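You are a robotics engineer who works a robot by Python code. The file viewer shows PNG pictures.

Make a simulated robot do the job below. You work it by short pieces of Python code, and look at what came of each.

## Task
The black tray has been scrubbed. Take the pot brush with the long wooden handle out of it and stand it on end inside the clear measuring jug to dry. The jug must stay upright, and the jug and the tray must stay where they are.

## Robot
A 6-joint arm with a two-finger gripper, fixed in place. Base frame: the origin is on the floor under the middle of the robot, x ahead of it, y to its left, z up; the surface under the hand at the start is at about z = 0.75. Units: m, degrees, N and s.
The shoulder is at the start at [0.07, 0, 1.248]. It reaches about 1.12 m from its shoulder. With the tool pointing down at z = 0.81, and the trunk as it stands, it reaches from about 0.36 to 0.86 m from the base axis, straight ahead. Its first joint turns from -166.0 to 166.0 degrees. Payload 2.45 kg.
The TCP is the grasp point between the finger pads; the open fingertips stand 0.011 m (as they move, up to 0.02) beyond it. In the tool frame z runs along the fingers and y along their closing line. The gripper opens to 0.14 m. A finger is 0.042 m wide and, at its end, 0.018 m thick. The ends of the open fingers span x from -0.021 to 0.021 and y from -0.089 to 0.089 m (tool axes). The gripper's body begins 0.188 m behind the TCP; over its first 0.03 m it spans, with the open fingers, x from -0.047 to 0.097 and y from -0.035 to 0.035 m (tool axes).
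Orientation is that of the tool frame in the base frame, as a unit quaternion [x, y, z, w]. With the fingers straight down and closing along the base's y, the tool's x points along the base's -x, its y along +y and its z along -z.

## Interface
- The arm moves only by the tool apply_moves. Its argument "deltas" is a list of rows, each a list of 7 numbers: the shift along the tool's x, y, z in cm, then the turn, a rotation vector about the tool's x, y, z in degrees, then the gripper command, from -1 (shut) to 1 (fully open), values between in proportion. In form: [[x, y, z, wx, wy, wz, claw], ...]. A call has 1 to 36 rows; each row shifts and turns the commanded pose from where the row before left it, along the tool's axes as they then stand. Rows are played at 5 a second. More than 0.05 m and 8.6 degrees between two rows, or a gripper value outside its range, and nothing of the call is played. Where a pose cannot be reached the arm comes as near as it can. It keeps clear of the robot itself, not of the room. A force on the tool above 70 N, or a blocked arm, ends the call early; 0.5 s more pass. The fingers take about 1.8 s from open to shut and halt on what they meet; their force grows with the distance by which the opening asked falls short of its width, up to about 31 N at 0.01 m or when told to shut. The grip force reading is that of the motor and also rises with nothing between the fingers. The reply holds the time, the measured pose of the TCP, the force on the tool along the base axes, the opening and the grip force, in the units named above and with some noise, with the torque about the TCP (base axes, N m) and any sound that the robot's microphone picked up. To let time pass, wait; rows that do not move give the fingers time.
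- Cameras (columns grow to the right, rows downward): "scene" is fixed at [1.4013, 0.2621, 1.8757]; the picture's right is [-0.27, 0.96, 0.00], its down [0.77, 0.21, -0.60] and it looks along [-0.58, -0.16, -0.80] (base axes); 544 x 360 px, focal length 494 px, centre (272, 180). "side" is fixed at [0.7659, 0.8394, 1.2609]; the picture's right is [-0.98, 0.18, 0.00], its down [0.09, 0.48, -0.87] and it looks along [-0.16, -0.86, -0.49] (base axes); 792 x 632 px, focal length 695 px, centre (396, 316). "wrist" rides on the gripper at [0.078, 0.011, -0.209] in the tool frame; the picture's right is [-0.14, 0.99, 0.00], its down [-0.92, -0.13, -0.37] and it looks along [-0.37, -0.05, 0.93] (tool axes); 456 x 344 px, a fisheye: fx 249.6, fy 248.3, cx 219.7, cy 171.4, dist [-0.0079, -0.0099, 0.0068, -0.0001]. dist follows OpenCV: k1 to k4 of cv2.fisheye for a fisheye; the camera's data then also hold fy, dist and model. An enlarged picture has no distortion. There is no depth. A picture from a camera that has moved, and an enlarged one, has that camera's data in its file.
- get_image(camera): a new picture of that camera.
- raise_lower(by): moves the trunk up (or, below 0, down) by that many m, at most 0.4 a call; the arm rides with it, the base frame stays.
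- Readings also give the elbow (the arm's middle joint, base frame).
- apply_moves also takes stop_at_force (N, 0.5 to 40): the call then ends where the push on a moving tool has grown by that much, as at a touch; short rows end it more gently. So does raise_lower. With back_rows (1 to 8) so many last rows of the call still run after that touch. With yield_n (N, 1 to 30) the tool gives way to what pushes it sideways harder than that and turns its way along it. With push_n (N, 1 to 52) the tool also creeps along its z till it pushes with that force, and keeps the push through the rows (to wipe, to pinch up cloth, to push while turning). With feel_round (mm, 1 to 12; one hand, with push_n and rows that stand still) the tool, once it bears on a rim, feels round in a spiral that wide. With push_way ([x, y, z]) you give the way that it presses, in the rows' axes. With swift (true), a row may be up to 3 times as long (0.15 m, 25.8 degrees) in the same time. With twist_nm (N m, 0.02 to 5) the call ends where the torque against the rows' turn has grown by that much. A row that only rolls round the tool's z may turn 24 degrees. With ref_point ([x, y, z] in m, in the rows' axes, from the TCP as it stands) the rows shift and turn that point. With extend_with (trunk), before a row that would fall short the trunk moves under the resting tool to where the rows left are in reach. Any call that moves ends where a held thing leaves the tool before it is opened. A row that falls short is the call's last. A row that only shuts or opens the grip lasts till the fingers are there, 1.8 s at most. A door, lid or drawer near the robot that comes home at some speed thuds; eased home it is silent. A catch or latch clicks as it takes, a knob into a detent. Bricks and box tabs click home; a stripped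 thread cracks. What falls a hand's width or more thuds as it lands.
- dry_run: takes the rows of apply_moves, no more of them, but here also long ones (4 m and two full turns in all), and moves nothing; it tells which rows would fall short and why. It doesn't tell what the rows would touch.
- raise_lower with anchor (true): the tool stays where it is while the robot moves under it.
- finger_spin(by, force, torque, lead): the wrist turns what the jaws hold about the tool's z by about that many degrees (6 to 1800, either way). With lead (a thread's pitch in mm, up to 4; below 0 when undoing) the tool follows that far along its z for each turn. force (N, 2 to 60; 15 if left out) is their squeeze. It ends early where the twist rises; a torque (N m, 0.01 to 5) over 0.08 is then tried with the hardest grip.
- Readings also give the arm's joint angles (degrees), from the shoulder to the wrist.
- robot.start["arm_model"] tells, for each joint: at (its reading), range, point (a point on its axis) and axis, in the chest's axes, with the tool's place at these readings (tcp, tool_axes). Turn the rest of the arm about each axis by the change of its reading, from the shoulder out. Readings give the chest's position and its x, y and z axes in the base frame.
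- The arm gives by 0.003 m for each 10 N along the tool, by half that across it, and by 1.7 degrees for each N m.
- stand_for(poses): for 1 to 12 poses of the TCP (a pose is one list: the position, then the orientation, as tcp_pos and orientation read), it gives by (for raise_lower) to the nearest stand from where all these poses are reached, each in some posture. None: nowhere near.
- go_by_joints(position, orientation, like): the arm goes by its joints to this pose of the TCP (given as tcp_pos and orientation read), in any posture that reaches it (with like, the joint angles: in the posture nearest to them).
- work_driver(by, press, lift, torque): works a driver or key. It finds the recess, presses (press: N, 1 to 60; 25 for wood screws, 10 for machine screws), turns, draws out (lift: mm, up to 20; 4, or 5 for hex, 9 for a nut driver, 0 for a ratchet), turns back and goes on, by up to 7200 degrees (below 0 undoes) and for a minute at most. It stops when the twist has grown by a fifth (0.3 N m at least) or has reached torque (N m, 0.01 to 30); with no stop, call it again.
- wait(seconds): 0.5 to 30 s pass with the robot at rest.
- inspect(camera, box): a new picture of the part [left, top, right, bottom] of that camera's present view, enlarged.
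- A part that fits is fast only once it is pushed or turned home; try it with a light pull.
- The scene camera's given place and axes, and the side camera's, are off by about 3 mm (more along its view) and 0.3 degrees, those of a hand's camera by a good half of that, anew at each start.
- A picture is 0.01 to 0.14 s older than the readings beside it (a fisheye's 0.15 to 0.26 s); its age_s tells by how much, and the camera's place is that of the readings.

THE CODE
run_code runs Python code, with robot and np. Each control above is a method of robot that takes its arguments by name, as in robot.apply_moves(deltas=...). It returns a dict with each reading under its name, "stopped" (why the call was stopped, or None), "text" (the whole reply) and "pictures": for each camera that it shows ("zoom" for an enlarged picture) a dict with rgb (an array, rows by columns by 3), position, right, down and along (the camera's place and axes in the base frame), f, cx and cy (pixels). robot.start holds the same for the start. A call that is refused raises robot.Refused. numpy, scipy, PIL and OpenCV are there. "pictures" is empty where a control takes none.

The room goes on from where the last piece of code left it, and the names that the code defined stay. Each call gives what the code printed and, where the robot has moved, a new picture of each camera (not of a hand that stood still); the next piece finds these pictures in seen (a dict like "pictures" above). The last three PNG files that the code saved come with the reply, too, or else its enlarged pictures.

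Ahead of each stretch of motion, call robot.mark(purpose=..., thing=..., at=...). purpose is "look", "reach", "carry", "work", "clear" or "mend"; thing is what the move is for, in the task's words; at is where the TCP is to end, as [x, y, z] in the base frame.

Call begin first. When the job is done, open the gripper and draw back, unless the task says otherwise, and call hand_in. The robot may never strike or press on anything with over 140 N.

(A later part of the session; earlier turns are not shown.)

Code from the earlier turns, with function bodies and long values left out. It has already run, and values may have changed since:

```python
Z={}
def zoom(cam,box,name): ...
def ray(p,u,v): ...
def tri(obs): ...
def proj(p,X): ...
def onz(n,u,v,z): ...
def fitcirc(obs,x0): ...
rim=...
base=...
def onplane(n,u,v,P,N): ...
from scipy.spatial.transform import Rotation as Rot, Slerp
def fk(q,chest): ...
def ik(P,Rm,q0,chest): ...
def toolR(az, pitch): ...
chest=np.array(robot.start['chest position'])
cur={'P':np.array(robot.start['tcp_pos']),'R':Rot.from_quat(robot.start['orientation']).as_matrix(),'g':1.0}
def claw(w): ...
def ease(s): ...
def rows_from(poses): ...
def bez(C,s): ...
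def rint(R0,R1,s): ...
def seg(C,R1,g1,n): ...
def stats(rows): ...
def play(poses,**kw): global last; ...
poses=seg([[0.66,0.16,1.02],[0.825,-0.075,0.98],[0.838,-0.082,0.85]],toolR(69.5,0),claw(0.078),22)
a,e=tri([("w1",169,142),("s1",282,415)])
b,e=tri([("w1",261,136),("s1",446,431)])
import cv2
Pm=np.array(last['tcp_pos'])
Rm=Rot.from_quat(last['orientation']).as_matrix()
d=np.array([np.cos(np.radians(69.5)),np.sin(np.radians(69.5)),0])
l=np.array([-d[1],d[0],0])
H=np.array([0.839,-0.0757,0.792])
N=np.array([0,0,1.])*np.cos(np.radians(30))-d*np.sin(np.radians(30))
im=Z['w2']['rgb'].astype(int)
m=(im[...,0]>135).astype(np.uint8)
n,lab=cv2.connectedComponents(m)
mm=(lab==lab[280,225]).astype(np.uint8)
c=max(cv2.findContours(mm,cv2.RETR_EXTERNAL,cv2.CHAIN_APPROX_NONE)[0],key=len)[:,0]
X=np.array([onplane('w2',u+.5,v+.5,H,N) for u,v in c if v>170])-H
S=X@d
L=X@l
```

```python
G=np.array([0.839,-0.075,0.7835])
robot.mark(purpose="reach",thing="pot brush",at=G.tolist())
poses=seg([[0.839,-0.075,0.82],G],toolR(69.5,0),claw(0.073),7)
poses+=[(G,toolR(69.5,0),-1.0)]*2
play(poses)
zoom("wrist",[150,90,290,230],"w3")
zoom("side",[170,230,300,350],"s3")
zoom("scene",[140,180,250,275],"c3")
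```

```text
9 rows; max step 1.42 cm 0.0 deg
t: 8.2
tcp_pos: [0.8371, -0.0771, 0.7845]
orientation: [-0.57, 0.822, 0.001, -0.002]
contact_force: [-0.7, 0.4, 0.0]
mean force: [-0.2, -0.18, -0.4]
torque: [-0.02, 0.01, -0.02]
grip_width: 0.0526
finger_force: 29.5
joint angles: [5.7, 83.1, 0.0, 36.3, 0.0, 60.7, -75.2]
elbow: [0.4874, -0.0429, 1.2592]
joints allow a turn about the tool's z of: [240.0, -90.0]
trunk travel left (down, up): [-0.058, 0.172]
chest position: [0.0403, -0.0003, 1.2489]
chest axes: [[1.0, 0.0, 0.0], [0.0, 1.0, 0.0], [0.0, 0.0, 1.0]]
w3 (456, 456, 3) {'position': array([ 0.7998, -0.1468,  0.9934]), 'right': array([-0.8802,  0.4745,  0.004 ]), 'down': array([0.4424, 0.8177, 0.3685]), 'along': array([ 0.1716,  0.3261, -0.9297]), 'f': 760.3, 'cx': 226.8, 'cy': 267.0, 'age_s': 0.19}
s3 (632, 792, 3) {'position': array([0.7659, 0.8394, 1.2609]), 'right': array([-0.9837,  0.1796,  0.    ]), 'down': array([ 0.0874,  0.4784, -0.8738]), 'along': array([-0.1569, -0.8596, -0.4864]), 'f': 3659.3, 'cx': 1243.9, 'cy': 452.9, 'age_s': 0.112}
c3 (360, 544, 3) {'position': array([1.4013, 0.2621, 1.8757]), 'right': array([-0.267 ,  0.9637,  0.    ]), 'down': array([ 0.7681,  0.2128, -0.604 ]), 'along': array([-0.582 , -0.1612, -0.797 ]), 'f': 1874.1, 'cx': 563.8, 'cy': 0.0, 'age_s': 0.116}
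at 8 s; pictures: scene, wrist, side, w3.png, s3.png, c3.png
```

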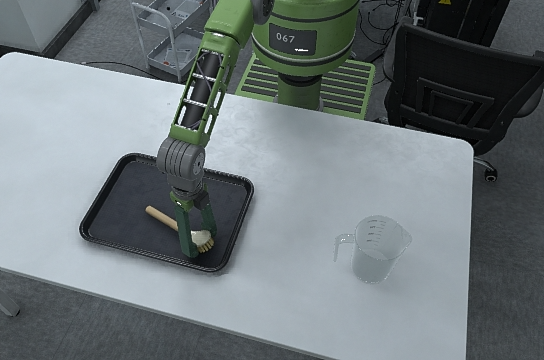

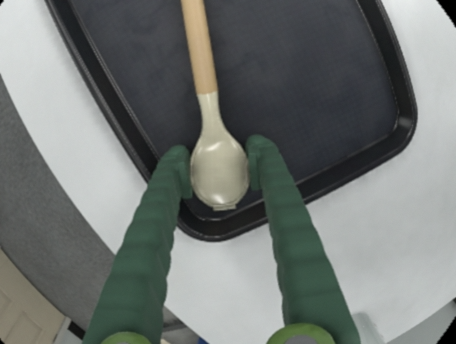

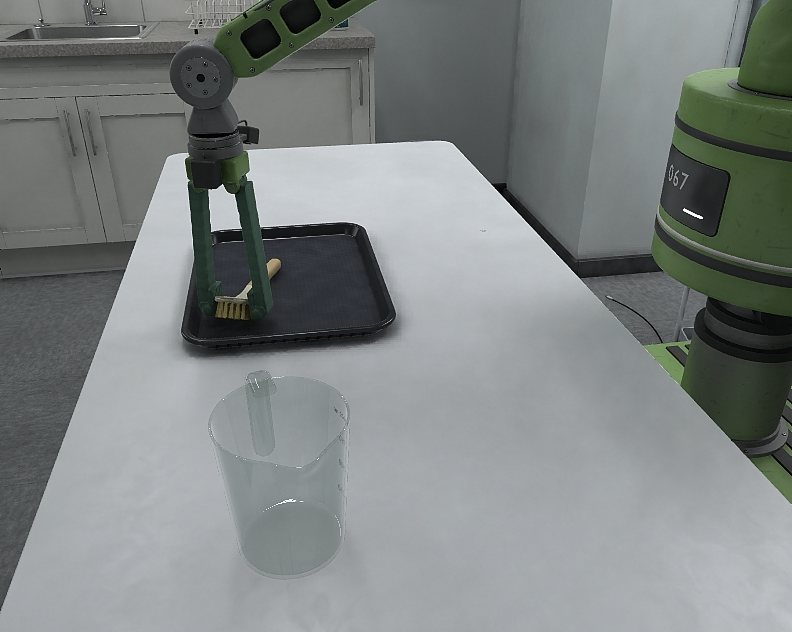

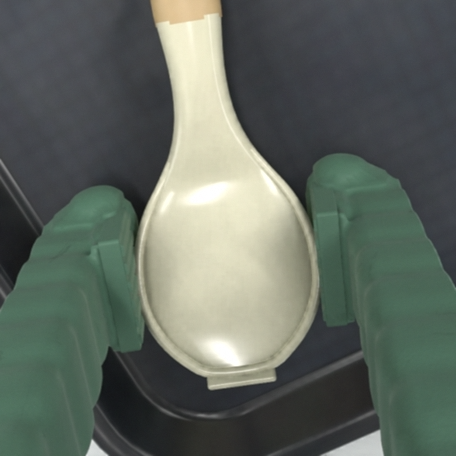

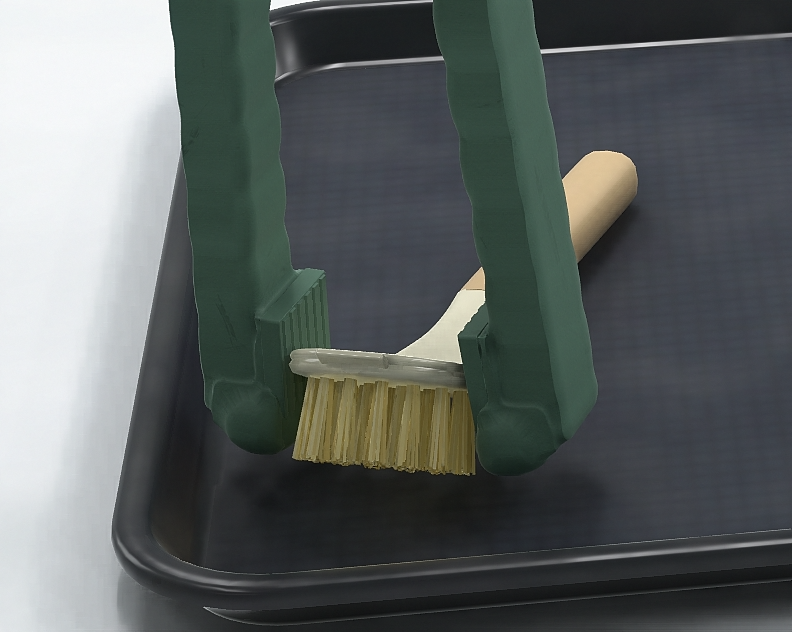

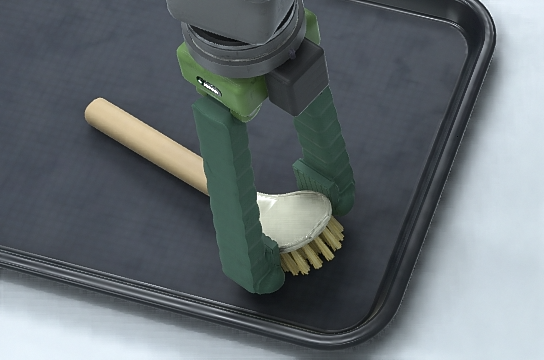

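```python
Pm=np.array(last['tcp_pos']);Rm=Rot.from_quat(last['orientation']).as_matrix()
Et=Rm.T@(np.array([0.7736,-0.252,0.768])-Pm);Jt=Rm.T@(np.array([0.8135,-0.141,0.775])-Pm);print(Et,Jt)
JC=np.array([0.778,0.351])
def place(az_lean,alpha,spin,foot):
    at=(Jt-Et)/np.linalg.norm(Jt-Et)
    u=np.array([np.cos(np.radians(az_lean)),np.sin(np.radians(az_lean)),0])
    a=u*np.sin(np.radians(alpha))+np.array([0,0,np.cos(np.radians(alpha))])
    R0=toolR(az_lean+spin,86.5)
    a0=R0@at;c=np.cross(a0,a)
    R1=Rot.from_rotvec(c/np.linalg.norm(c)*np.arcsin(np.linalg.norm(c))).as_matrix()@R0
    return np.array(foot)-R1@Et,R1
for spin in (10,20,30):
    for al,z in ((16,0.93),(16,0.76),(22,0.76)):
        P,R1=place(38,al,spin,[0.773,0.347,z]);qq,e=ik(P,R1,[-13,44,0,100,119,45,-147],chest);print(spin,al,P,qq.round(),round(e,4))
robot.mark(purpose="carry",thing="pot brush",at=[0.82,0.38,0.935])
poses=seg([[0.839,-0.075,0.84],[0.83,-0.06,0.90]],toolR(69,7),-1,9)
play(poses)
zoom("wrist",[150,90,290,230],"w4")
zoom("side",[170,160,330,330],"s4")
```

```text
[ 0.186  -0.0019  0.0169] [ 0.0681 -0.0003  0.0096]
10 16 [0.8105 0.3744 1.1109] [ -15.   44.    0.  103.  133.   45. -152.] 0.0
10 16 [0.8105 0.3744 0.9409] [ -15.   64.    0.   96.  141.   55. -163.] 0.0
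10 22 [0.8252 0.3859 0.9351] [ -17.   63.    0.   92.  136.   45. -156.] 0.0
20 16 [0.8113 0.3739 1.1108] [ -11.   48.    0.   96.  115.   51. -139.] 0.0
20 16 [0.8113 0.3739 0.9408] [ -11.   67.    0.   88.  122.   56. -152.] 0.0
20 22 [0.826  0.3854 0.935 ] [ -12.   66.    0.   84.  116.   49. -142.] 0.0
30 16 [0.8122 0.3735 1.1107] [  -8.   53.    0.   86.  100.   58. -128.] 0.0
30 16 [0.8122 0.3735 0.9407] [  -8.   71.    0.   77.  106.   61. -139.] 0.0
30 22 [0.8269 0.385  0.9348] [  -9.   72.    0.   72.   99.   55. -128.] 0.0
9 rows; max step 1.96 cm 1.16 deg
t: 10.4
tcp_pos: [0.8259, -0.0593, 0.8993]
orientation: [-0.565, 0.823, 0.036, 0.047]
contact_force: [-0.1, -0.2, 0.4]
torque: [0.05, 0.0, -0.01]
grip_width: 0.0526
finger_force: 29.9
joint angles: [7.3, 66.9, 0.0, 53.0, 7.8, 58.9, -80.2]
elbow: [0.4667, -0.0488, 1.3731]
joints allow a turn about the tool's z of: [250.0, -90.0]
trunk travel left (down, up): [-0.058, 0.172]
chest position: [0.0404, -0.0003, 1.2489]
chest axes: [[1.0, 0.0, -0.0001], [0.0, 1.0, 0.0], [0.0001, 0.0, 1.0]]
w4 (456, 456, 3) {'position': array([ 0.7827, -0.1507,  1.098 ]), 'right': array([-0.8754,  0.4828,  0.0219]), 'down': array([0.4345, 0.7663, 0.4733]), 'along': array([ 0.2118,  0.4239, -0.8807]), 'f': 760.3, 'cx': 226.8, 'cy': 267.0, 'age_s': 0.18}
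s4 (632, 792, 3) {'position': array([0.7659, 0.8394, 1.2609]), 'right': array([-0.9837,  0.1796,  0.    ]), 'down': array([ 0.0874,  0.4784, -0.8738]), 'along': array([-0.1569, -0.8596, -0.4864]), 'f': 2583.0, 'cx': 938.8, 'cy': 580.0, 'age_s': 0.102}
at 10 s; pictures: scene, wrist, side, w4.png, s4.png
```

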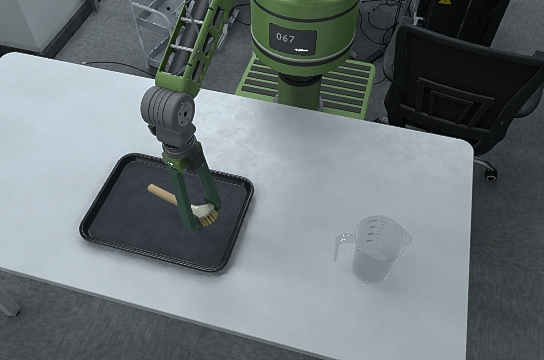

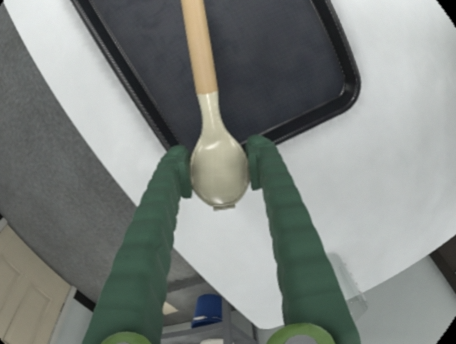

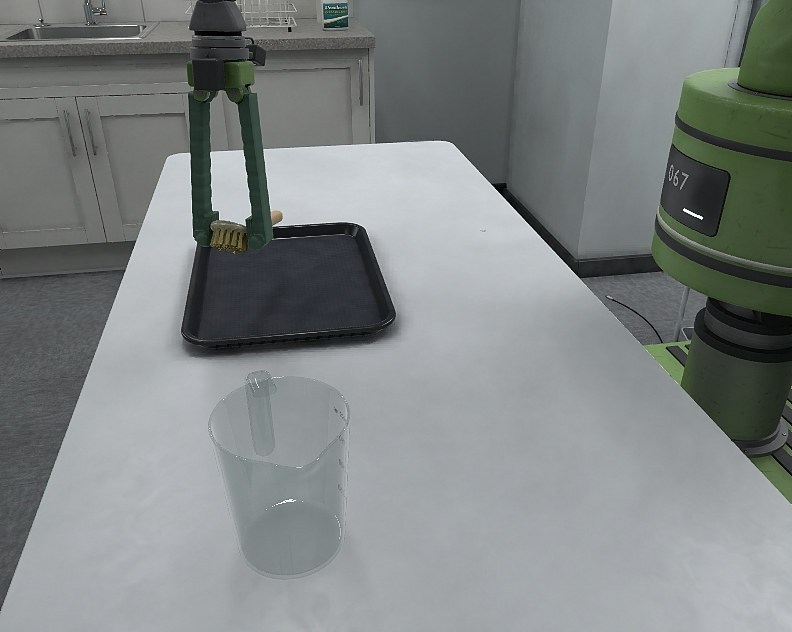

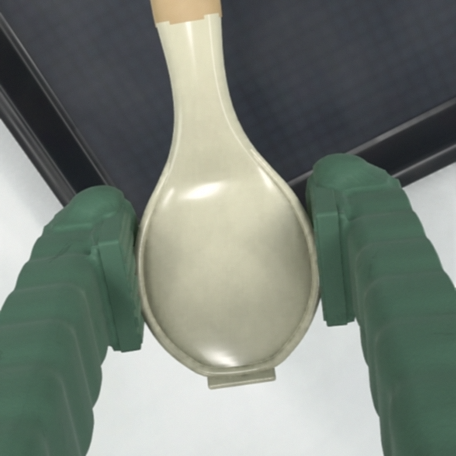

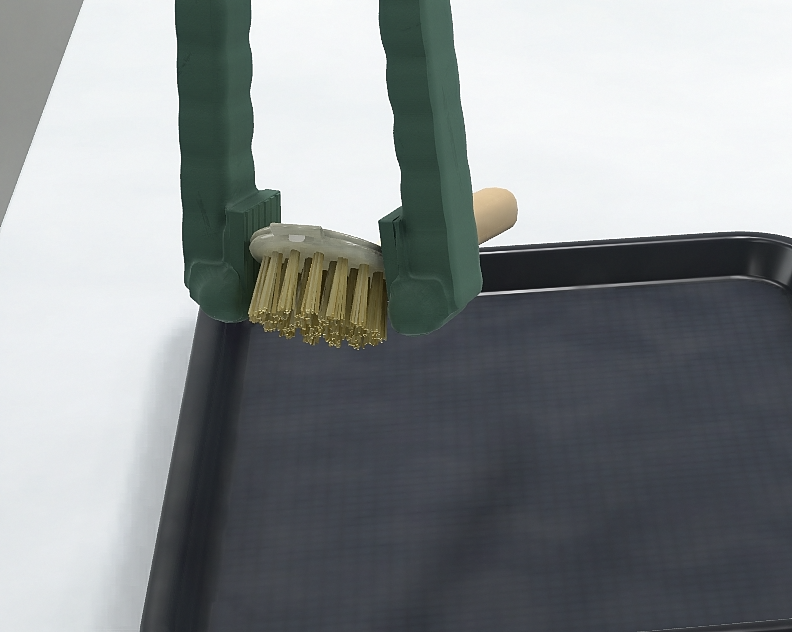

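```python
P1,R1=place(38,15,17,[0.774,0.348,0.925])
poses=seg([[0.815,0.03,1.05],[P1[0],0.31,1.175],P1],R1,-1,24)
qq=np.array(last['joint angles']);ok=True
for p,r,g in poses[1::2]:
    qq,e=ik(p,r,qq,chest);f=p+r@Et;print(f,qq.round(),round(e,4))
    if e>1e-3 or (f[1]>0.2 and f[2]<0.92): ok=False
dr=robot.dry_run(deltas=rows_from(poses));print(dr['text'])
if ok and 'every row' in dr['text']:
    play(poses)
    zoom("side",[140,100,400,480],"s5")
    zoom("scene",[310,140,450,295],"c5")
```

```text
[ 0.7649 -0.2244  0.8653] [  7.  66.   0.  54.   9.  58. -81.] 0.0
[ 0.7613 -0.2032  0.8782] [  8.  62.   0.  59.  14.  57. -83.] 0.0
[ 0.7568 -0.1647  0.8967] [  7.  57.   0.  64.  20.  55. -85.] 0.0
[ 0.7529 -0.1074  0.9177] [  6.  52.   0.  71.  29.  52. -88.] 0.0
[ 0.7506 -0.0335  0.9378] [  4.  47.   0.  77.  39.  49. -91.] 0.0
[0.7506 0.0505 0.9534] [  1.  43.   0.  83.  52.  46. -97.] 0.0
[0.7531 0.1356 0.9616] [  -2.   41.    0.   89.   67.   43. -105.] 0.0
[0.7576 0.2123 0.9612] [  -6.   40.    0.   93.   84.   41. -116.] 0.0
[0.7631 0.2735 0.9531] [  -9.   42.    0.   96.  100.   42. -128.] 0.0
[0.7685 0.3159 0.9409] [ -11.   44.    0.   98.  112.   46. -137.] 0.0
[0.7725 0.3401 0.9297] [ -12.   46.    0.   98.  119.   49. -143.] 0.0
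[0.774 0.348 0.925] [ -12.   47.    0.   99.  121.   50. -145.] 0.0
every row is in reach
24 rows; max step 3.77 cm 4.2 deg
t: 15.4
tcp_pos: [0.811, 0.3725, 1.105]
orientation: [-0.344, 0.732, 0.297, 0.508]
contact_force: [-1.2, 0.0, 0.2]
torque: [0.03, -0.04, -0.04]
grip_width: 0.0526
finger_force: 29.8
joint angles: [-12.1, 47.3, 0.0, 98.7, 121.6, 50.0, -144.8]
elbow: [0.3948, 0.0683, 1.5019]
joints allow a turn about the tool's z of: [310.0, -20.0]
trunk travel left (down, up): [-0.058, 0.172]
chest position: [0.0404, -0.0001, 1.2489]
chest axes: [[1.0, 0.0, -0.0001], [0.0, 1.0, -0.0002], [0.0001, 0.0002, 1.0]]
s5 (632, 792, 3) {'position': array([0.7659, 0.8394, 1.2609]), 'right': array([-0.9837,  0.1796,  0.    ]), 'down': array([ 0.0874,  0.4784, -0.8738]), 'along': array([-0.1569, -0.8596, -0.4864]), 'f': 1155.6, 'cx': 605.6, 'cy': 359.2, 'age_s': 0.102}
c5 (360, 544, 3) {'position': array([1.4013, 0.2621, 1.8757]), 'right': array([-0.267 ,  0.9637,  0.    ]), 'down': array([ 0.7681,  0.2128, -0.604 ]), 'along': array([-0.582 , -0.1612, -0.797 ]), 'f': 1148.6, 'cx': 21.2, 'cy': 92.9, 'age_s': 0.106}
at 15 s; pictures: scene, wrist, side, s5.png, c5.png
```

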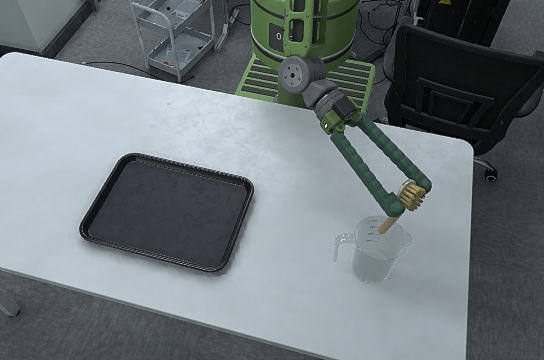

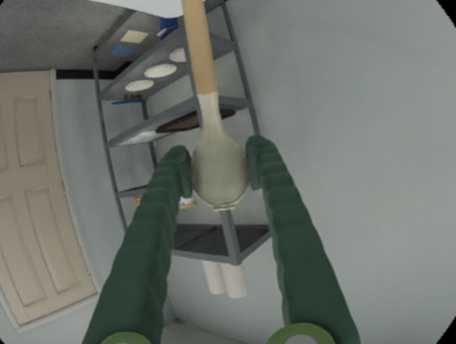

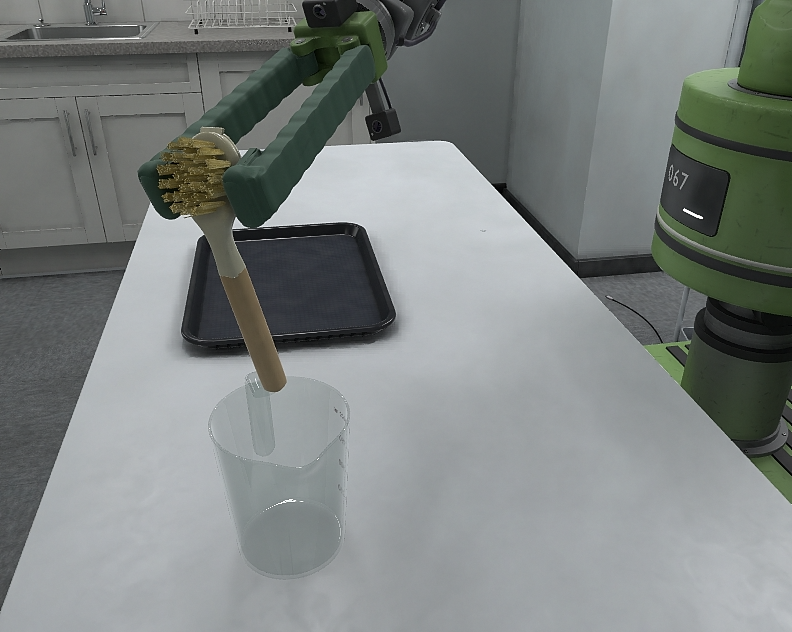

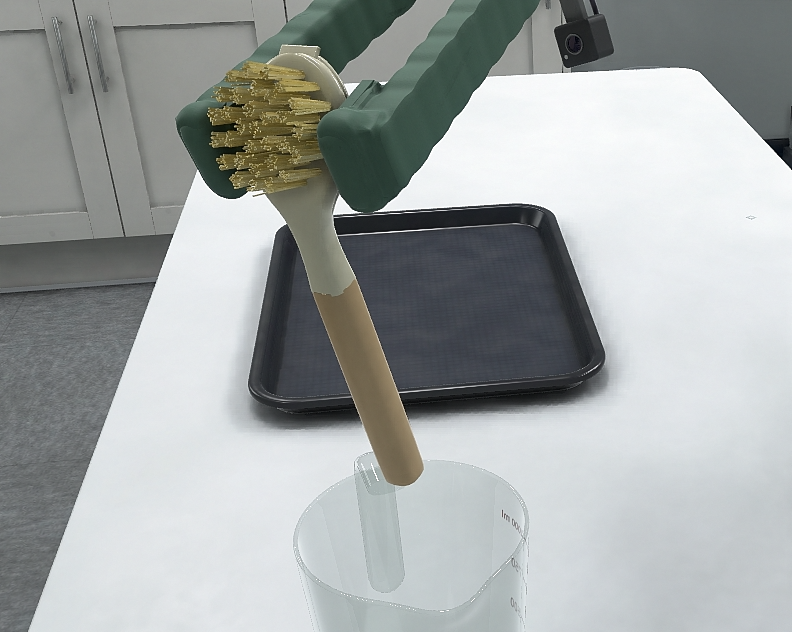

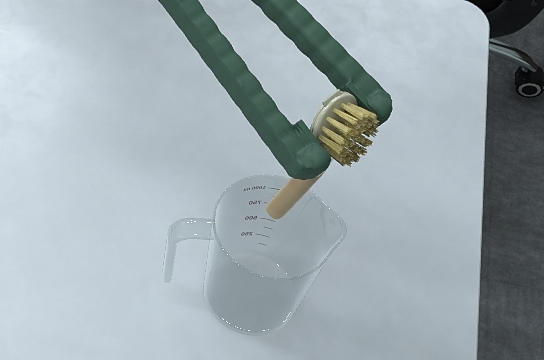

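```python
Pm=np.array(last['tcp_pos']);Rm=Rot.from_quat(last['orientation']).as_matrix()
print('model foot',Pm+Rm@Et, proj(Z['s5'],[Pm+Rm@Et,Pm+Rm@Jt]),proj(Z['c5'],[Pm+Rm@Et,Pm+Rm@Jt]))
print('foot',tri([("s5",403,472),("c5",274,212)]))
print(fitcirc([o for o in rim if o[0]!='wr_jug'],[0.8,0.3,0.9,0.06]))
print(fitcirc([o for o in rim if o[0]!='sc_jug'],[0.8,0.3,0.9,0.06]))
print(fitcirc([o for o in base if o[0]!='wr_jug'],[0.8,0.3,0.75,0.05]))
print(fitcirc([o for o in base if o[0]!='sc_jug'],[0.8,0.3,0.75,0.05]))
```

```text
model foot [0.7756 0.3471 0.9234] [[412.3699 478.0872]
 [337.9609 295.2454]] [[278.9405 209.5761]
 [320.4228 168.9082]]
foot (array([0.7802, 0.3428, 0.9245]), [0.0002, 0.0002])
(array([0.7771, 0.3477, 0.8945, 0.0601]), array([-0.0006,  0.0007,  0.0008,  0.0002, -0.0001, -0.0003,  0.0001,
       -0.0011, -0.0019,  0.0007,  0.    ,  0.0001,  0.    , -0.0003,
       -0.0006, -0.0003,  0.0014,  0.0011]))
(array([0.7775, 0.3542, 0.899 , 0.0593]), array([ 0.0003, -0.0001,  0.0003,  0.0007,  0.0005,  0.0001,  0.0002,
        0.0008,  0.0005, -0.0001, -0.0005, -0.0003,  0.0004, -0.0009,
       -0.0006, -0.0005, -0.0007]))
(array([0.776 , 0.3471, 0.7469, 0.0494]), array([-0.0001,  0.0003, -0.0015, -0.0016,  0.0023,  0.0006, -0.0003,
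        0.0001,  0.0004, -0.0003]))
(array([0.777 , 0.3541, 0.7544, 0.0491]), array([ 0.0009, -0.0003, -0.0007,  0.0002,  0.001 ,  0.0005,  0.0003,
       -0.0001, -0.0008, -0.0005, -0.0005]))
at 15 s; pictures: none, as the robot has not moved
```

```python
JC=np.array([0.7773,0.352])
Et=Rm.T@(np.array([0.7803,0.347,0.9255])-Pm)
Jt=Jt+Rm.T@np.array([0.002,0,0.002]);print(Et,Jt)
u=np.array([np.cos(np.radians(38)),np.sin(np.radians(38))])
F=JC-0.007*u
P2,R2=place(38,18,17,[*F,0.766])
poses=seg([P2+[-0.003,-0.003,0.08],P2],R2,-1,13)
play(poses)
zoom("side",[140,290,380,590],"s6")
zoom("scene",[325,200,435,295],"c6")
zoom("wrist",[90,10,300,220],"w6")
```

```text
[ 0.1828 -0.0056  0.0187] [ 0.0657 -0.0018  0.0101]
13 rows; max step 1.89 cm 0.47 deg
t: 18.3
tcp_pos: [0.8153, 0.3791, 0.9422]
orientation: [-0.342, 0.753, 0.296, 0.478]
contact_force: [-0.3, -0.2, -0.8]
torque: [-0.04, -0.03, -0.02]
grip_width: 0.0526
finger_force: 29.7
joint angles: [-12.9, 64.8, 0.0, 89.9, 125.6, 51.6, -150.8]
elbow: [0.4533, 0.0877, 1.3882]
joints allow a turn about the tool's z of: [320.0, -20.0]
trunk travel left (down, up): [-0.058, 0.172]
chest position: [0.0404, -0.0002, 1.2489]
chest axes: [[1.0, 0.0, -0.0001], [0.0, 1.0, -0.0001], [0.0001, 0.0001, 1.0]]
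s6 (632, 792, 3) {'position': array([0.7659, 0.8394, 1.2609]), 'right': array([-0.9837,  0.1796,  0.    ]), 'down': array([ 0.0874,  0.4784, -0.8738]), 'along': array([-0.1569, -0.8596, -0.4864]), 'f': 1463.7, 'cx': 682.5, 'cy': 54.8, 'age_s': 0.111}
c6 (360, 544, 3) {'position': array([1.4013, 0.2621, 1.8757]), 'right': array([-0.267 ,  0.9637,  0.    ]), 'down': array([ 0.7681,  0.2128, -0.604 ]), 'along': array([-0.582 , -0.1612, -0.797 ]), 'f': 1874.1, 'cx': -137.3, 'cy': -75.8, 'age_s': 0.116}
w6 (456, 456, 3) {'position': array([0.6724, 0.2064, 0.9481]), 'right': array([-0.7467,  0.619 ,  0.2435]), 'down': array([ 0.1949, -0.1464,  0.9698]), 'along': array([ 0.636 ,  0.7716, -0.0113]), 'f': 417.5, 'cx': 290.1, 'cy': 363.5, 'age_s': 0.189}
at 18 s; pictures: scene, wrist, side, s6.png, c6.png, w6.png
```

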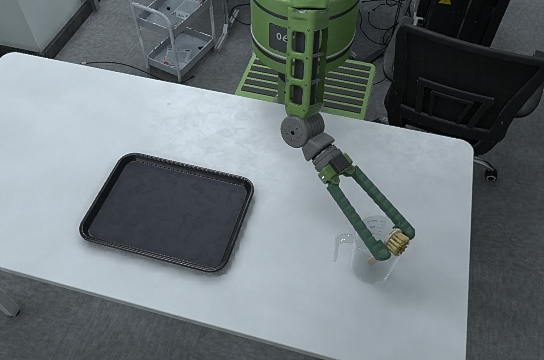

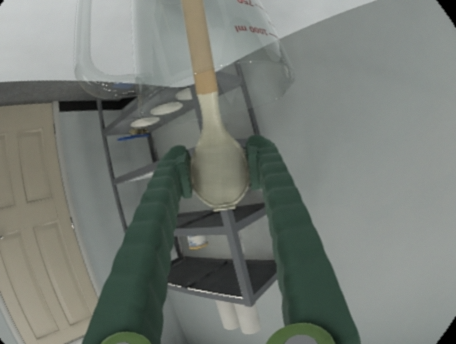

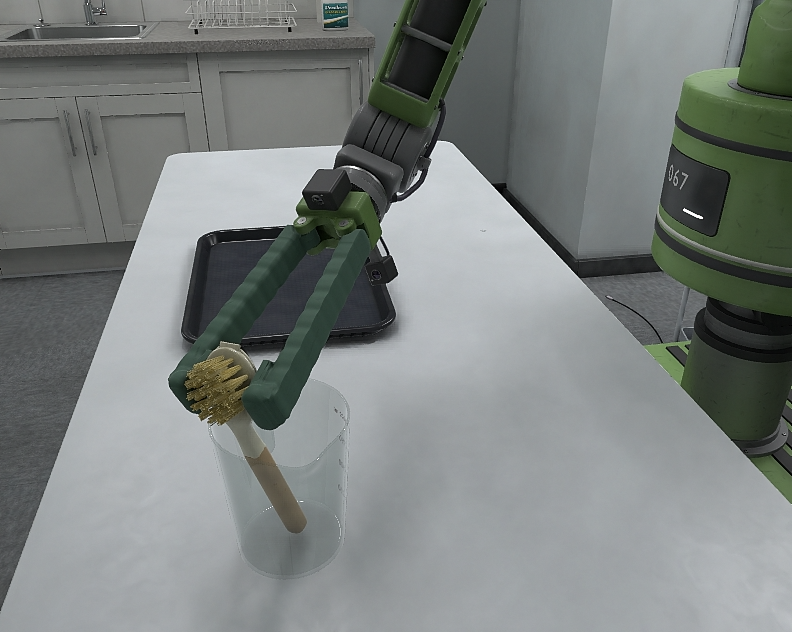

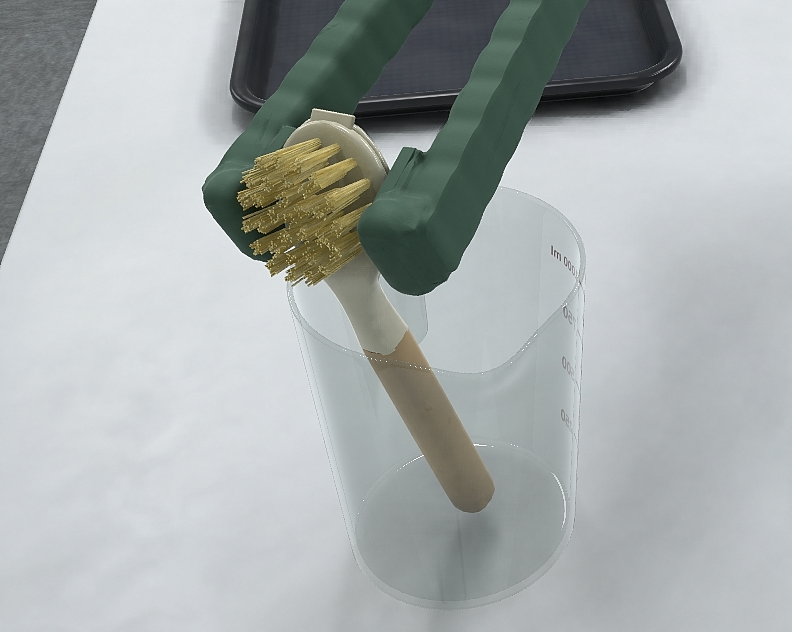

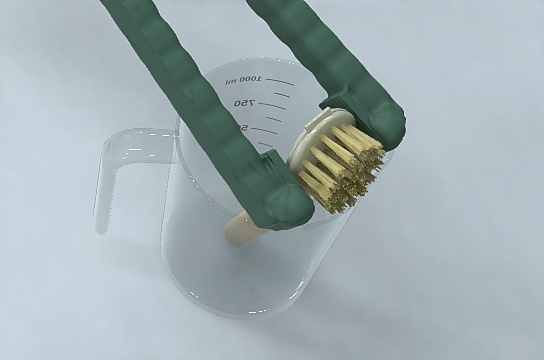

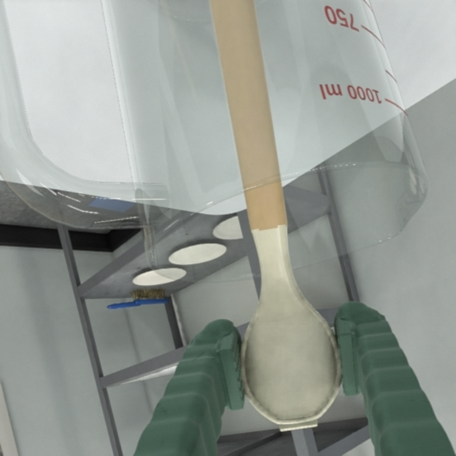

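```python
Pm=np.array(last['tcp_pos']);Rm=Rot.from_quat(last['orientation']).as_matrix()
print('model foot',Pm+Rm@Et,'joint',Pm+Rm@Jt)
f,e=tri([("s6",472,497),("c6",233,237)]);print('foot',f,e,'rel',f-[0.7766,0.3474,0.7469])
j,e=tri([("s6",386,340),("w6",269,227)]);print('joint',j,e,'rel',j[:2]-[0.7775,0.3542])
n,e=tri([("s6",364,303),("w6",276,272)]);print('neck',n,e,'rel',n[:2]-[0.7775,0.3542],np.linalg.norm(n[:2]-[0.7775,0.3542]))
for uu,vv in [(288,290),(298,318),(320,340),(350,355),(400,365),(450,371),(480,374)]:
    X=onz('s6',uu,vv,0.899)[:2]-[0.7775,0.3542];print(np.degrees(np.arctan2(X[1],X[0])).round(),np.linalg.norm(X).round(4))
```

```text
model foot [0.7729 0.3478 0.766 ] joint [0.8016 0.3706 0.8777]
foot [0.7724 0.343  0.7591] [0.0011, 0.0011] rel [-0.0042 -0.0044  0.0122]
joint [0.8002 0.3708 0.8772] [0.0005, 0.0005] rel [0.0227 0.0166]
neck [0.8061 0.3742 0.8989] [0.0011, 0.0011] rel [0.0286 0.02  ] 0.034914282066066185
5.0 0.0592
24.0 0.0592
40.0 0.0595
55.0 0.0598
74.0 0.0601
92.0 0.0646
100.0 0.0693
at 18 s; pictures: none, as the robot has not moved
```

```python
P3,R3=place(38,20.7,17,[*F,0.762])
robot.mark(purpose="carry",thing="pot brush",at=(P3-[0,0,0.003]).tolist())
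poses=seg([P3],R3,-1,4)+[(P3-[0,0,0.001*i],R3,-1) for i in range(1,11)]
play(poses,stop_at_force=2.5)
Pm=np.array(last['tcp_pos']);Rm=Rot.from_quat(last['orientation']).as_matrix()
print('model foot',Pm+Rm@Et)
zoom("side",[140,290,380,590],"s7")
zoom("scene",[325,200,435,295],"c7")
zoom("wrist",[90,10,300,220],"w7")
```

```text
14 rows; max step 0.36 cm 0.93 deg
t: 20.4
tcp_pos: [0.8207, 0.3832, 0.9342]
orientation: [-0.343, 0.767, 0.289, 0.459]
contact_force: [-0.2, -0.3, 0.8]
torque: [-0.04, -0.01, -0.01]
grip_width: 0.0526
finger_force: 29.9
joint angles: [-13.4, 65.0, 0.0, 87.5, 122.7, 47.8, -146.7]
elbow: [0.4534, 0.0926, 1.3897]
joints allow a turn about the tool's z of: [320.0, -20.0]
trunk travel left (down, up): [-0.058, 0.172]
chest position: [0.0403, -0.0003, 1.2489]
chest axes: [[1.0, 0.0, 0.0], [0.0, 1.0, 0.0], [0.0, 0.0, 1.0]]
stopped in row 8: the force on the tool changed by as much as was asked; the commanded pose now lies on the row's line, as far along as the tool got
model foot [0.7718 0.3464 0.7608]
s7 (632, 792, 3) {'position': array([0.7659, 0.8394, 1.2609]), 'right': array([-0.9837,  0.1796,  0.    ]), 'down': array([ 0.0874,  0.4784, -0.8738]), 'along': array([-0.1569, -0.8596, -0.4864]), 'f': 1463.7, 'cx': 682.5, 'cy': 54.8, 'age_s': 0.124}
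c7 (360, 544, 3) {'position': array([1.4013, 0.2621, 1.8757]), 'right': array([-0.267 ,  0.9637,  0.    ]), 'down': array([ 0.7681,  0.2128, -0.604 ]), 'along': array([-0.582 , -0.1612, -0.797 ]), 'f': 1874.1, 'cx': -137.3, 'cy': -75.8, 'age_s': 0.129}
w7 (456, 456, 3) {'position': array([0.6797, 0.2106, 0.9501]), 'right': array([-0.739 ,  0.6249,  0.2515]), 'down': array([ 0.232 , -0.1142,  0.966 ]), 'along': array([ 0.6325,  0.7722, -0.0606]), 'f': 417.5, 'cx': 290.1, 'cy': 363.5, 'age_s': 0.202}
at 20 s; pictures: scene, wrist, side, s7.png, c7.png, w7.png
```

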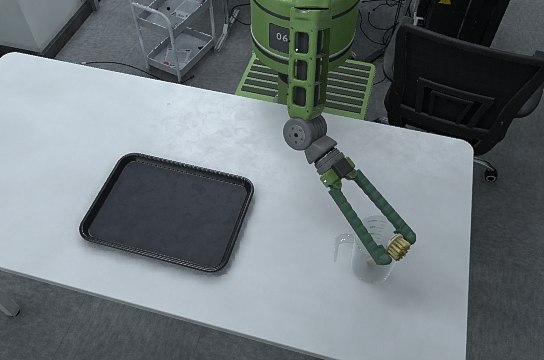

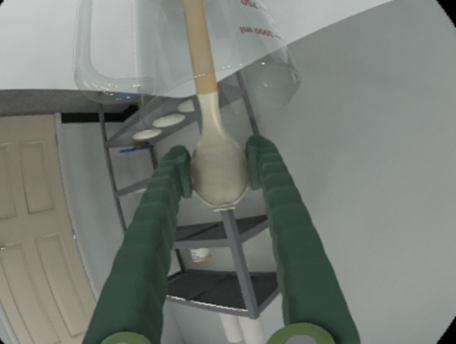

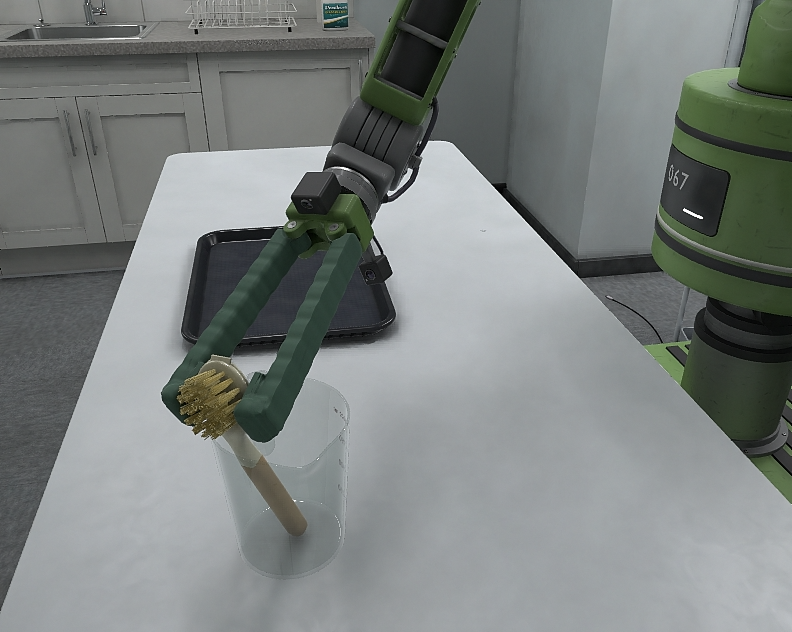

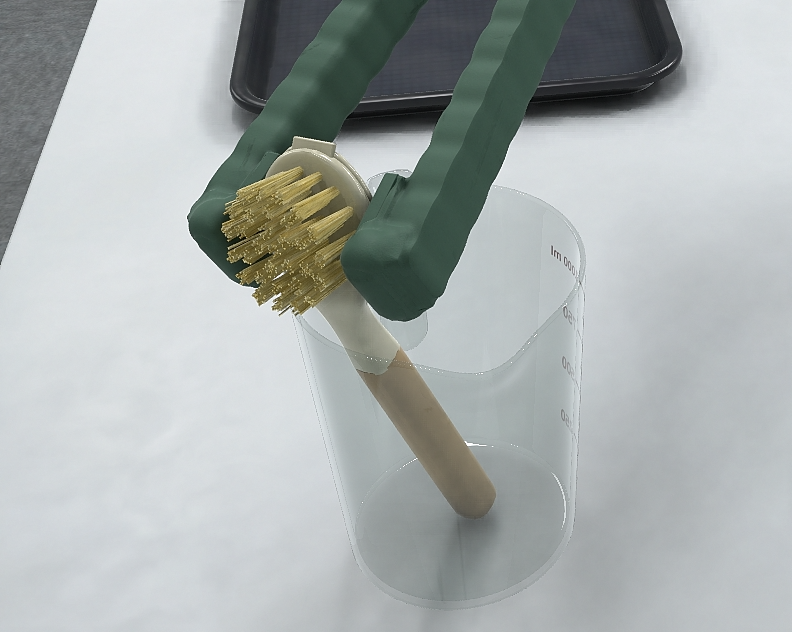

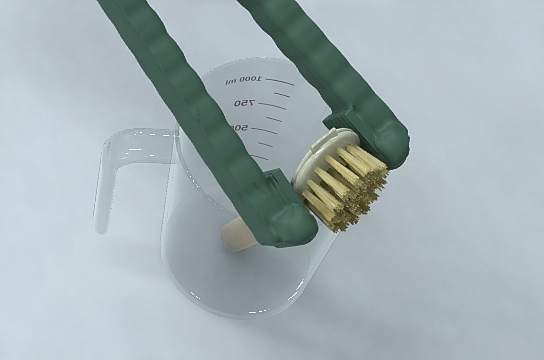

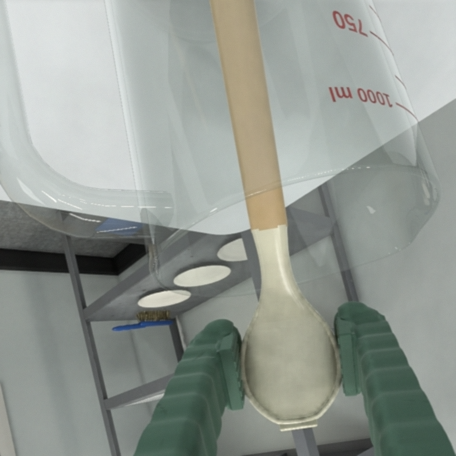

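```python
PE=cur['P']-cur['R'][:,2]*0.13+[0,0,0.06]
robot.mark(purpose="clear",thing="pot brush",at=PE.tolist())
play([(cur['P'],cur['R'],claw(0.085))])
zoom("side",[140,290,380,590],"s8")
zoom("scene",[325,200,435,295],"c8")
zoom("wrist",[90,10,300,220],"w8")
```

```text
1 rows; max step 0.0 cm 0.0 deg
t: 21.4
tcp_pos: [0.8206, 0.3832, 0.9341]
orientation: [-0.343, 0.767, 0.289, 0.459]
contact_force: [-0.3, 0.2, 0.0]
mean force: [0.02, 0.11, 0.07]
torque: [-0.01, 0.01, 0.02]
grip_width: 0.0845
finger_force: 0.2
joint angles: [-13.4, 65.0, 0.0, 87.5, 122.7, 47.8, -146.7]
elbow: [0.4534, 0.0926, 1.3897]
joints allow a turn about the tool's z of: [320.0, -20.0]
trunk travel left (down, up): [-0.058, 0.172]
chest position: [0.0403, -0.0003, 1.2489]
chest axes: [[1.0, 0.0, 0.0], [0.0, 1.0, 0.0], [0.0, 0.0, 1.0]]
s8 (632, 792, 3) {'position': array([0.7659, 0.8394, 1.2609]), 'right': array([-0.9837,  0.1796,  0.    ]), 'down': array([ 0.0874,  0.4784, -0.8738]), 'along': array([-0.1569, -0.8596, -0.4864]), 'f': 1463.7, 'cx': 682.5, 'cy': 54.8, 'age_s': 0.128}
c8 (360, 544, 3) {'position': array([1.4013, 0.2621, 1.8757]), 'right': array([-0.267 ,  0.9637,  0.    ]), 'down': array([ 0.7681,  0.2128, -0.604 ]), 'along': array([-0.582 , -0.1612, -0.797 ]), 'f': 1874.1, 'cx': -137.3, 'cy': -75.8, 'age_s': 0.132}
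w8 (456, 456, 3) {'position': array([0.6796, 0.2106, 0.9501]), 'right': array([-0.739 ,  0.6249,  0.2515]), 'down': array([ 0.2322, -0.1141,  0.966 ]), 'along': array([ 0.6324,  0.7723, -0.0608]), 'f': 417.5, 'cx': 290.1, 'cy': 363.5, 'age_s': 0.206}
at 21 s; pictures: scene, wrist, side, s8.png, c8.png, w8.png
```

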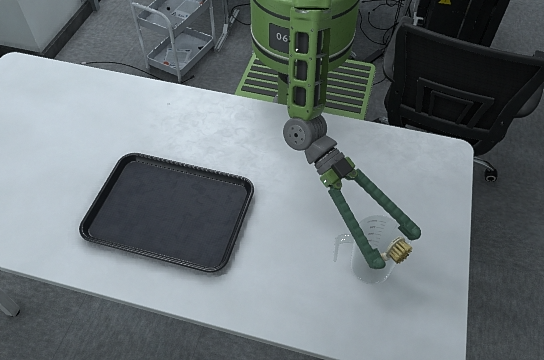

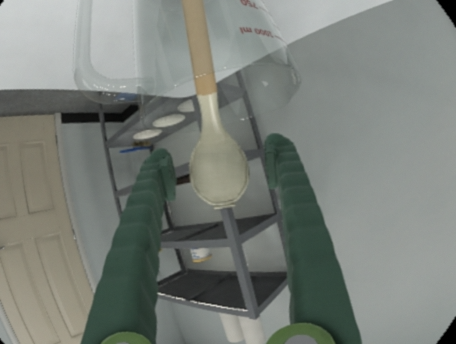

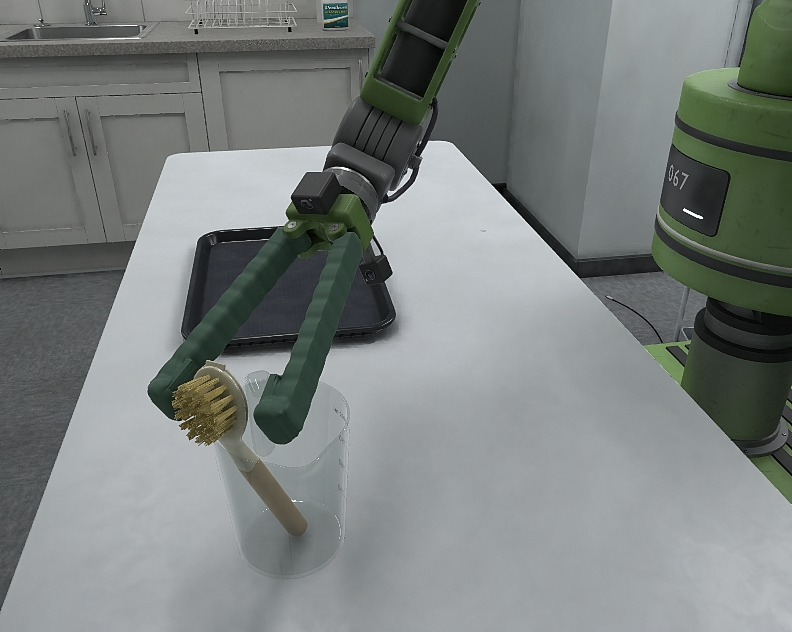

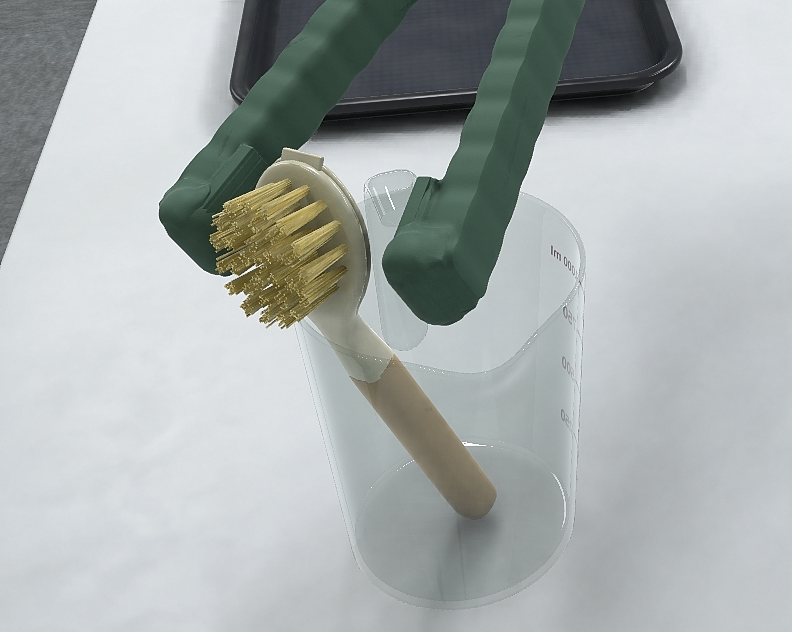

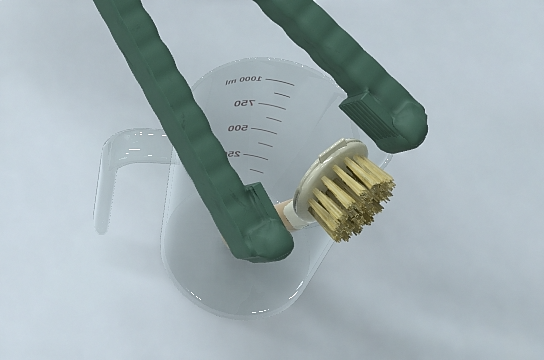

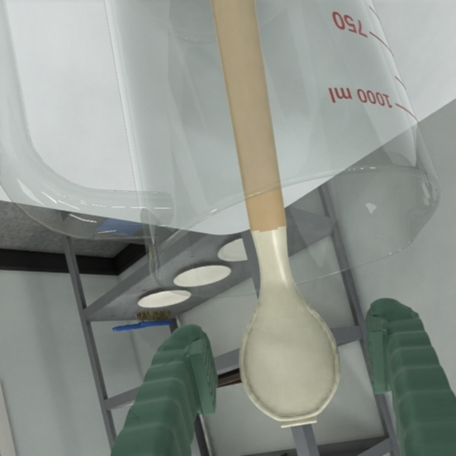

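```python
poses=seg([cur['P']-cur['R'][:,2]*0.06+[0,0,0.02],PE],cur['R'],1.0,10)
play(poses)
zoom("side",[140,290,380,590],"s9")
robot.wait(seconds=2)
zoom("side",[140,290,380,590],"s10")
zoom("scene",[325,200,435,295],"c10")
def cen(p):
    im=p['rgb'].astype(int);m=(im[...,0]-im[...,2])>18;v,u=np.nonzero(m);return u.mean().round(1),v.mean().round(1),m.sum()
print(cen(Z['s8']),cen(Z['s9']),cen(Z['s10']))
```

```text
10 rows; max step 2.48 cm 0.0 deg
t: 23.9
tcp_pos: [0.7559, 0.2838, 1.0476]
orientation: [-0.343, 0.767, 0.29, 0.459]
contact_force: [0.7, 0.6, 0.1]
torque: [0.03, 0.0, 0.02]
grip_width: 0.1391
finger_force: 0.2
joint angles: [-4.5, 45.9, 0.0, 109.0, 114.9, 52.4, -146.8]
elbow: [0.3958, 0.0247, 1.5086]
joints allow a turn about the tool's z of: [320.0, -20.0]
trunk travel left (down, up): [-0.058, 0.172]
chest position: [0.0404, -0.0004, 1.2489]
chest axes: [[1.0, 0.0, -0.0001], [0.0, 1.0, 0.0001], [0.0001, -0.0001, 1.0]]
s9 (632, 792, 3) {'position': array([0.7659, 0.8394, 1.2609]), 'right': array([-0.9837,  0.1796,  0.    ]), 'down': array([ 0.0874,  0.4784, -0.8738]), 'along': array([-0.1569, -0.8596, -0.4864]), 'f': 1463.7, 'cx': 682.5, 'cy': 54.8, 'age_s': 0.112}
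s10 (632, 792, 3) {'position': array([0.7659, 0.8394, 1.2609]), 'right': array([-0.9837,  0.1796,  0.    ]), 'down': array([ 0.0874,  0.4784, -0.8738]), 'along': array([-0.1569, -0.8596, -0.4864]), 'f': 1463.7, 'cx': 682.5, 'cy': 54.8, 'age_s': 0.119}
c10 (360, 544, 3) {'position': array([1.4013, 0.2621, 1.8757]), 'right': array([-0.267 ,  0.9637,  0.    ]), 'down': array([ 0.7681,  0.2128, -0.604 ]), 'along': array([-0.582 , -0.1612, -0.797 ]), 'f': 1874.1, 'cx': -137.3, 'cy': -75.8, 'age_s': 0.123}
(np.float64(328.6), np.float64(298.2), np.int64(25021)) (np.float64(328.5), np.float64(298.1), np.int64(24398)) (np.float64(328.6), np.float64(298.0), np.int64(24466))
at 26 s; pictures: scene, wrist, side, s9.png, s10.png, c10.png
```

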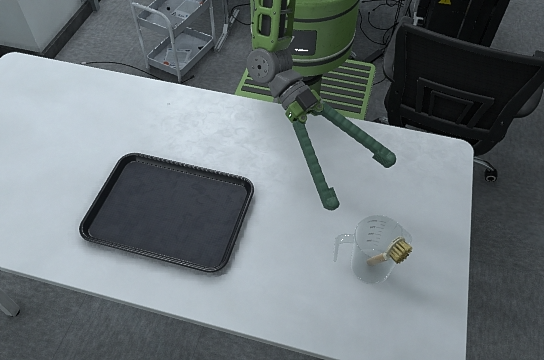

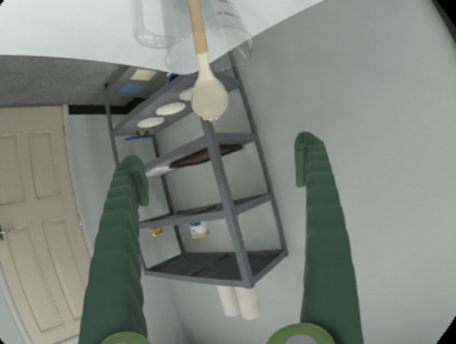

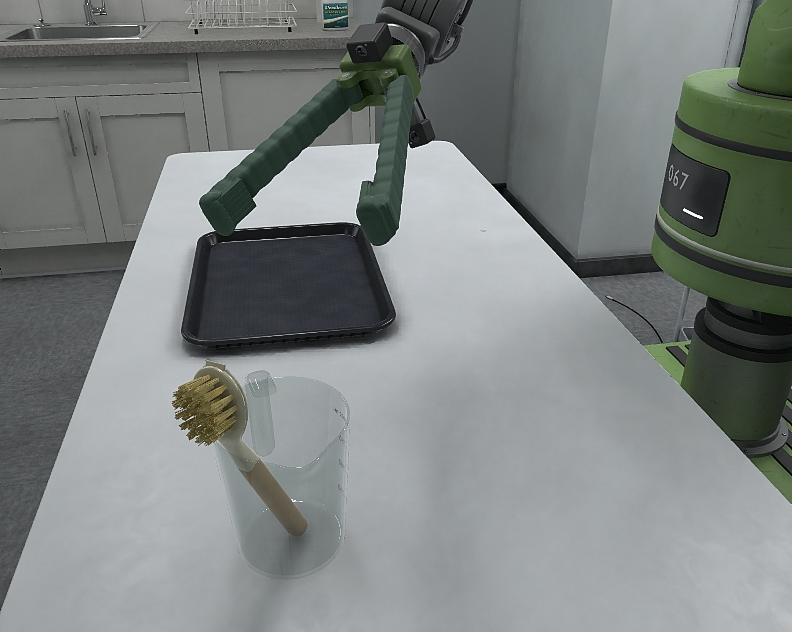

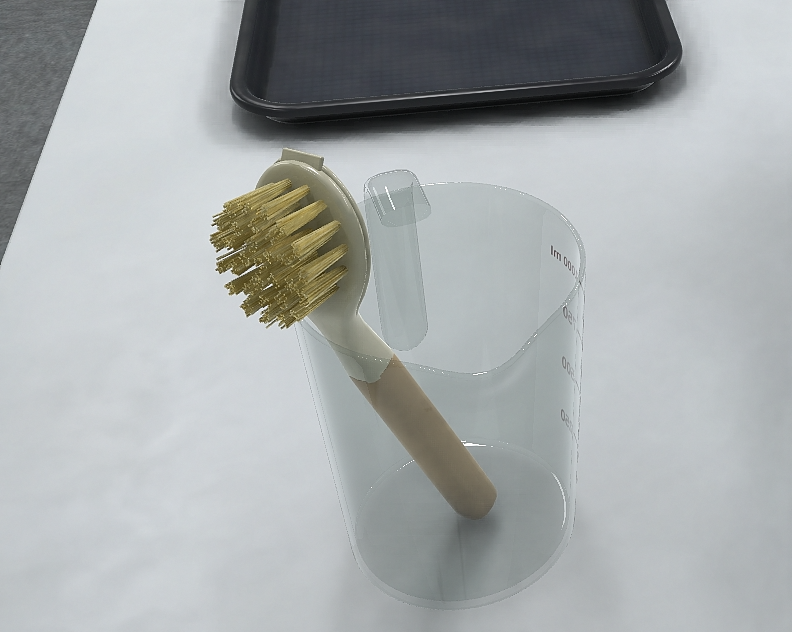

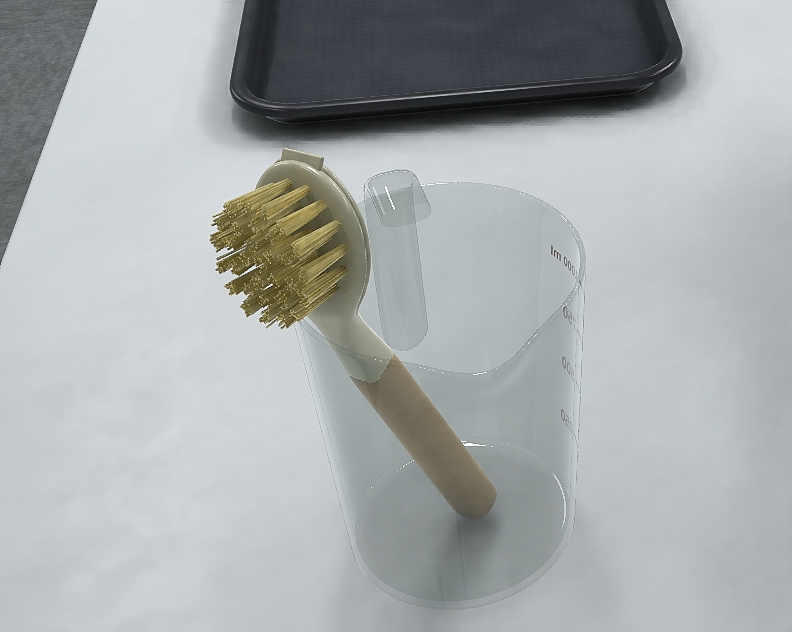

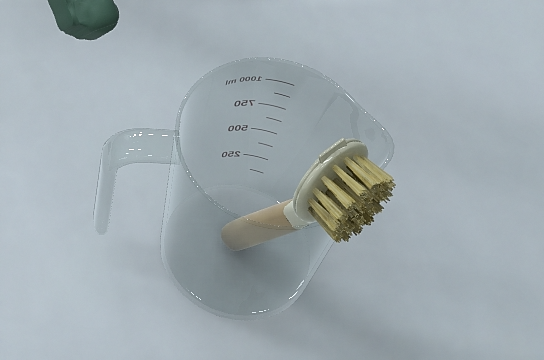

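Request:
hand_in()

```text
Handed in.
```

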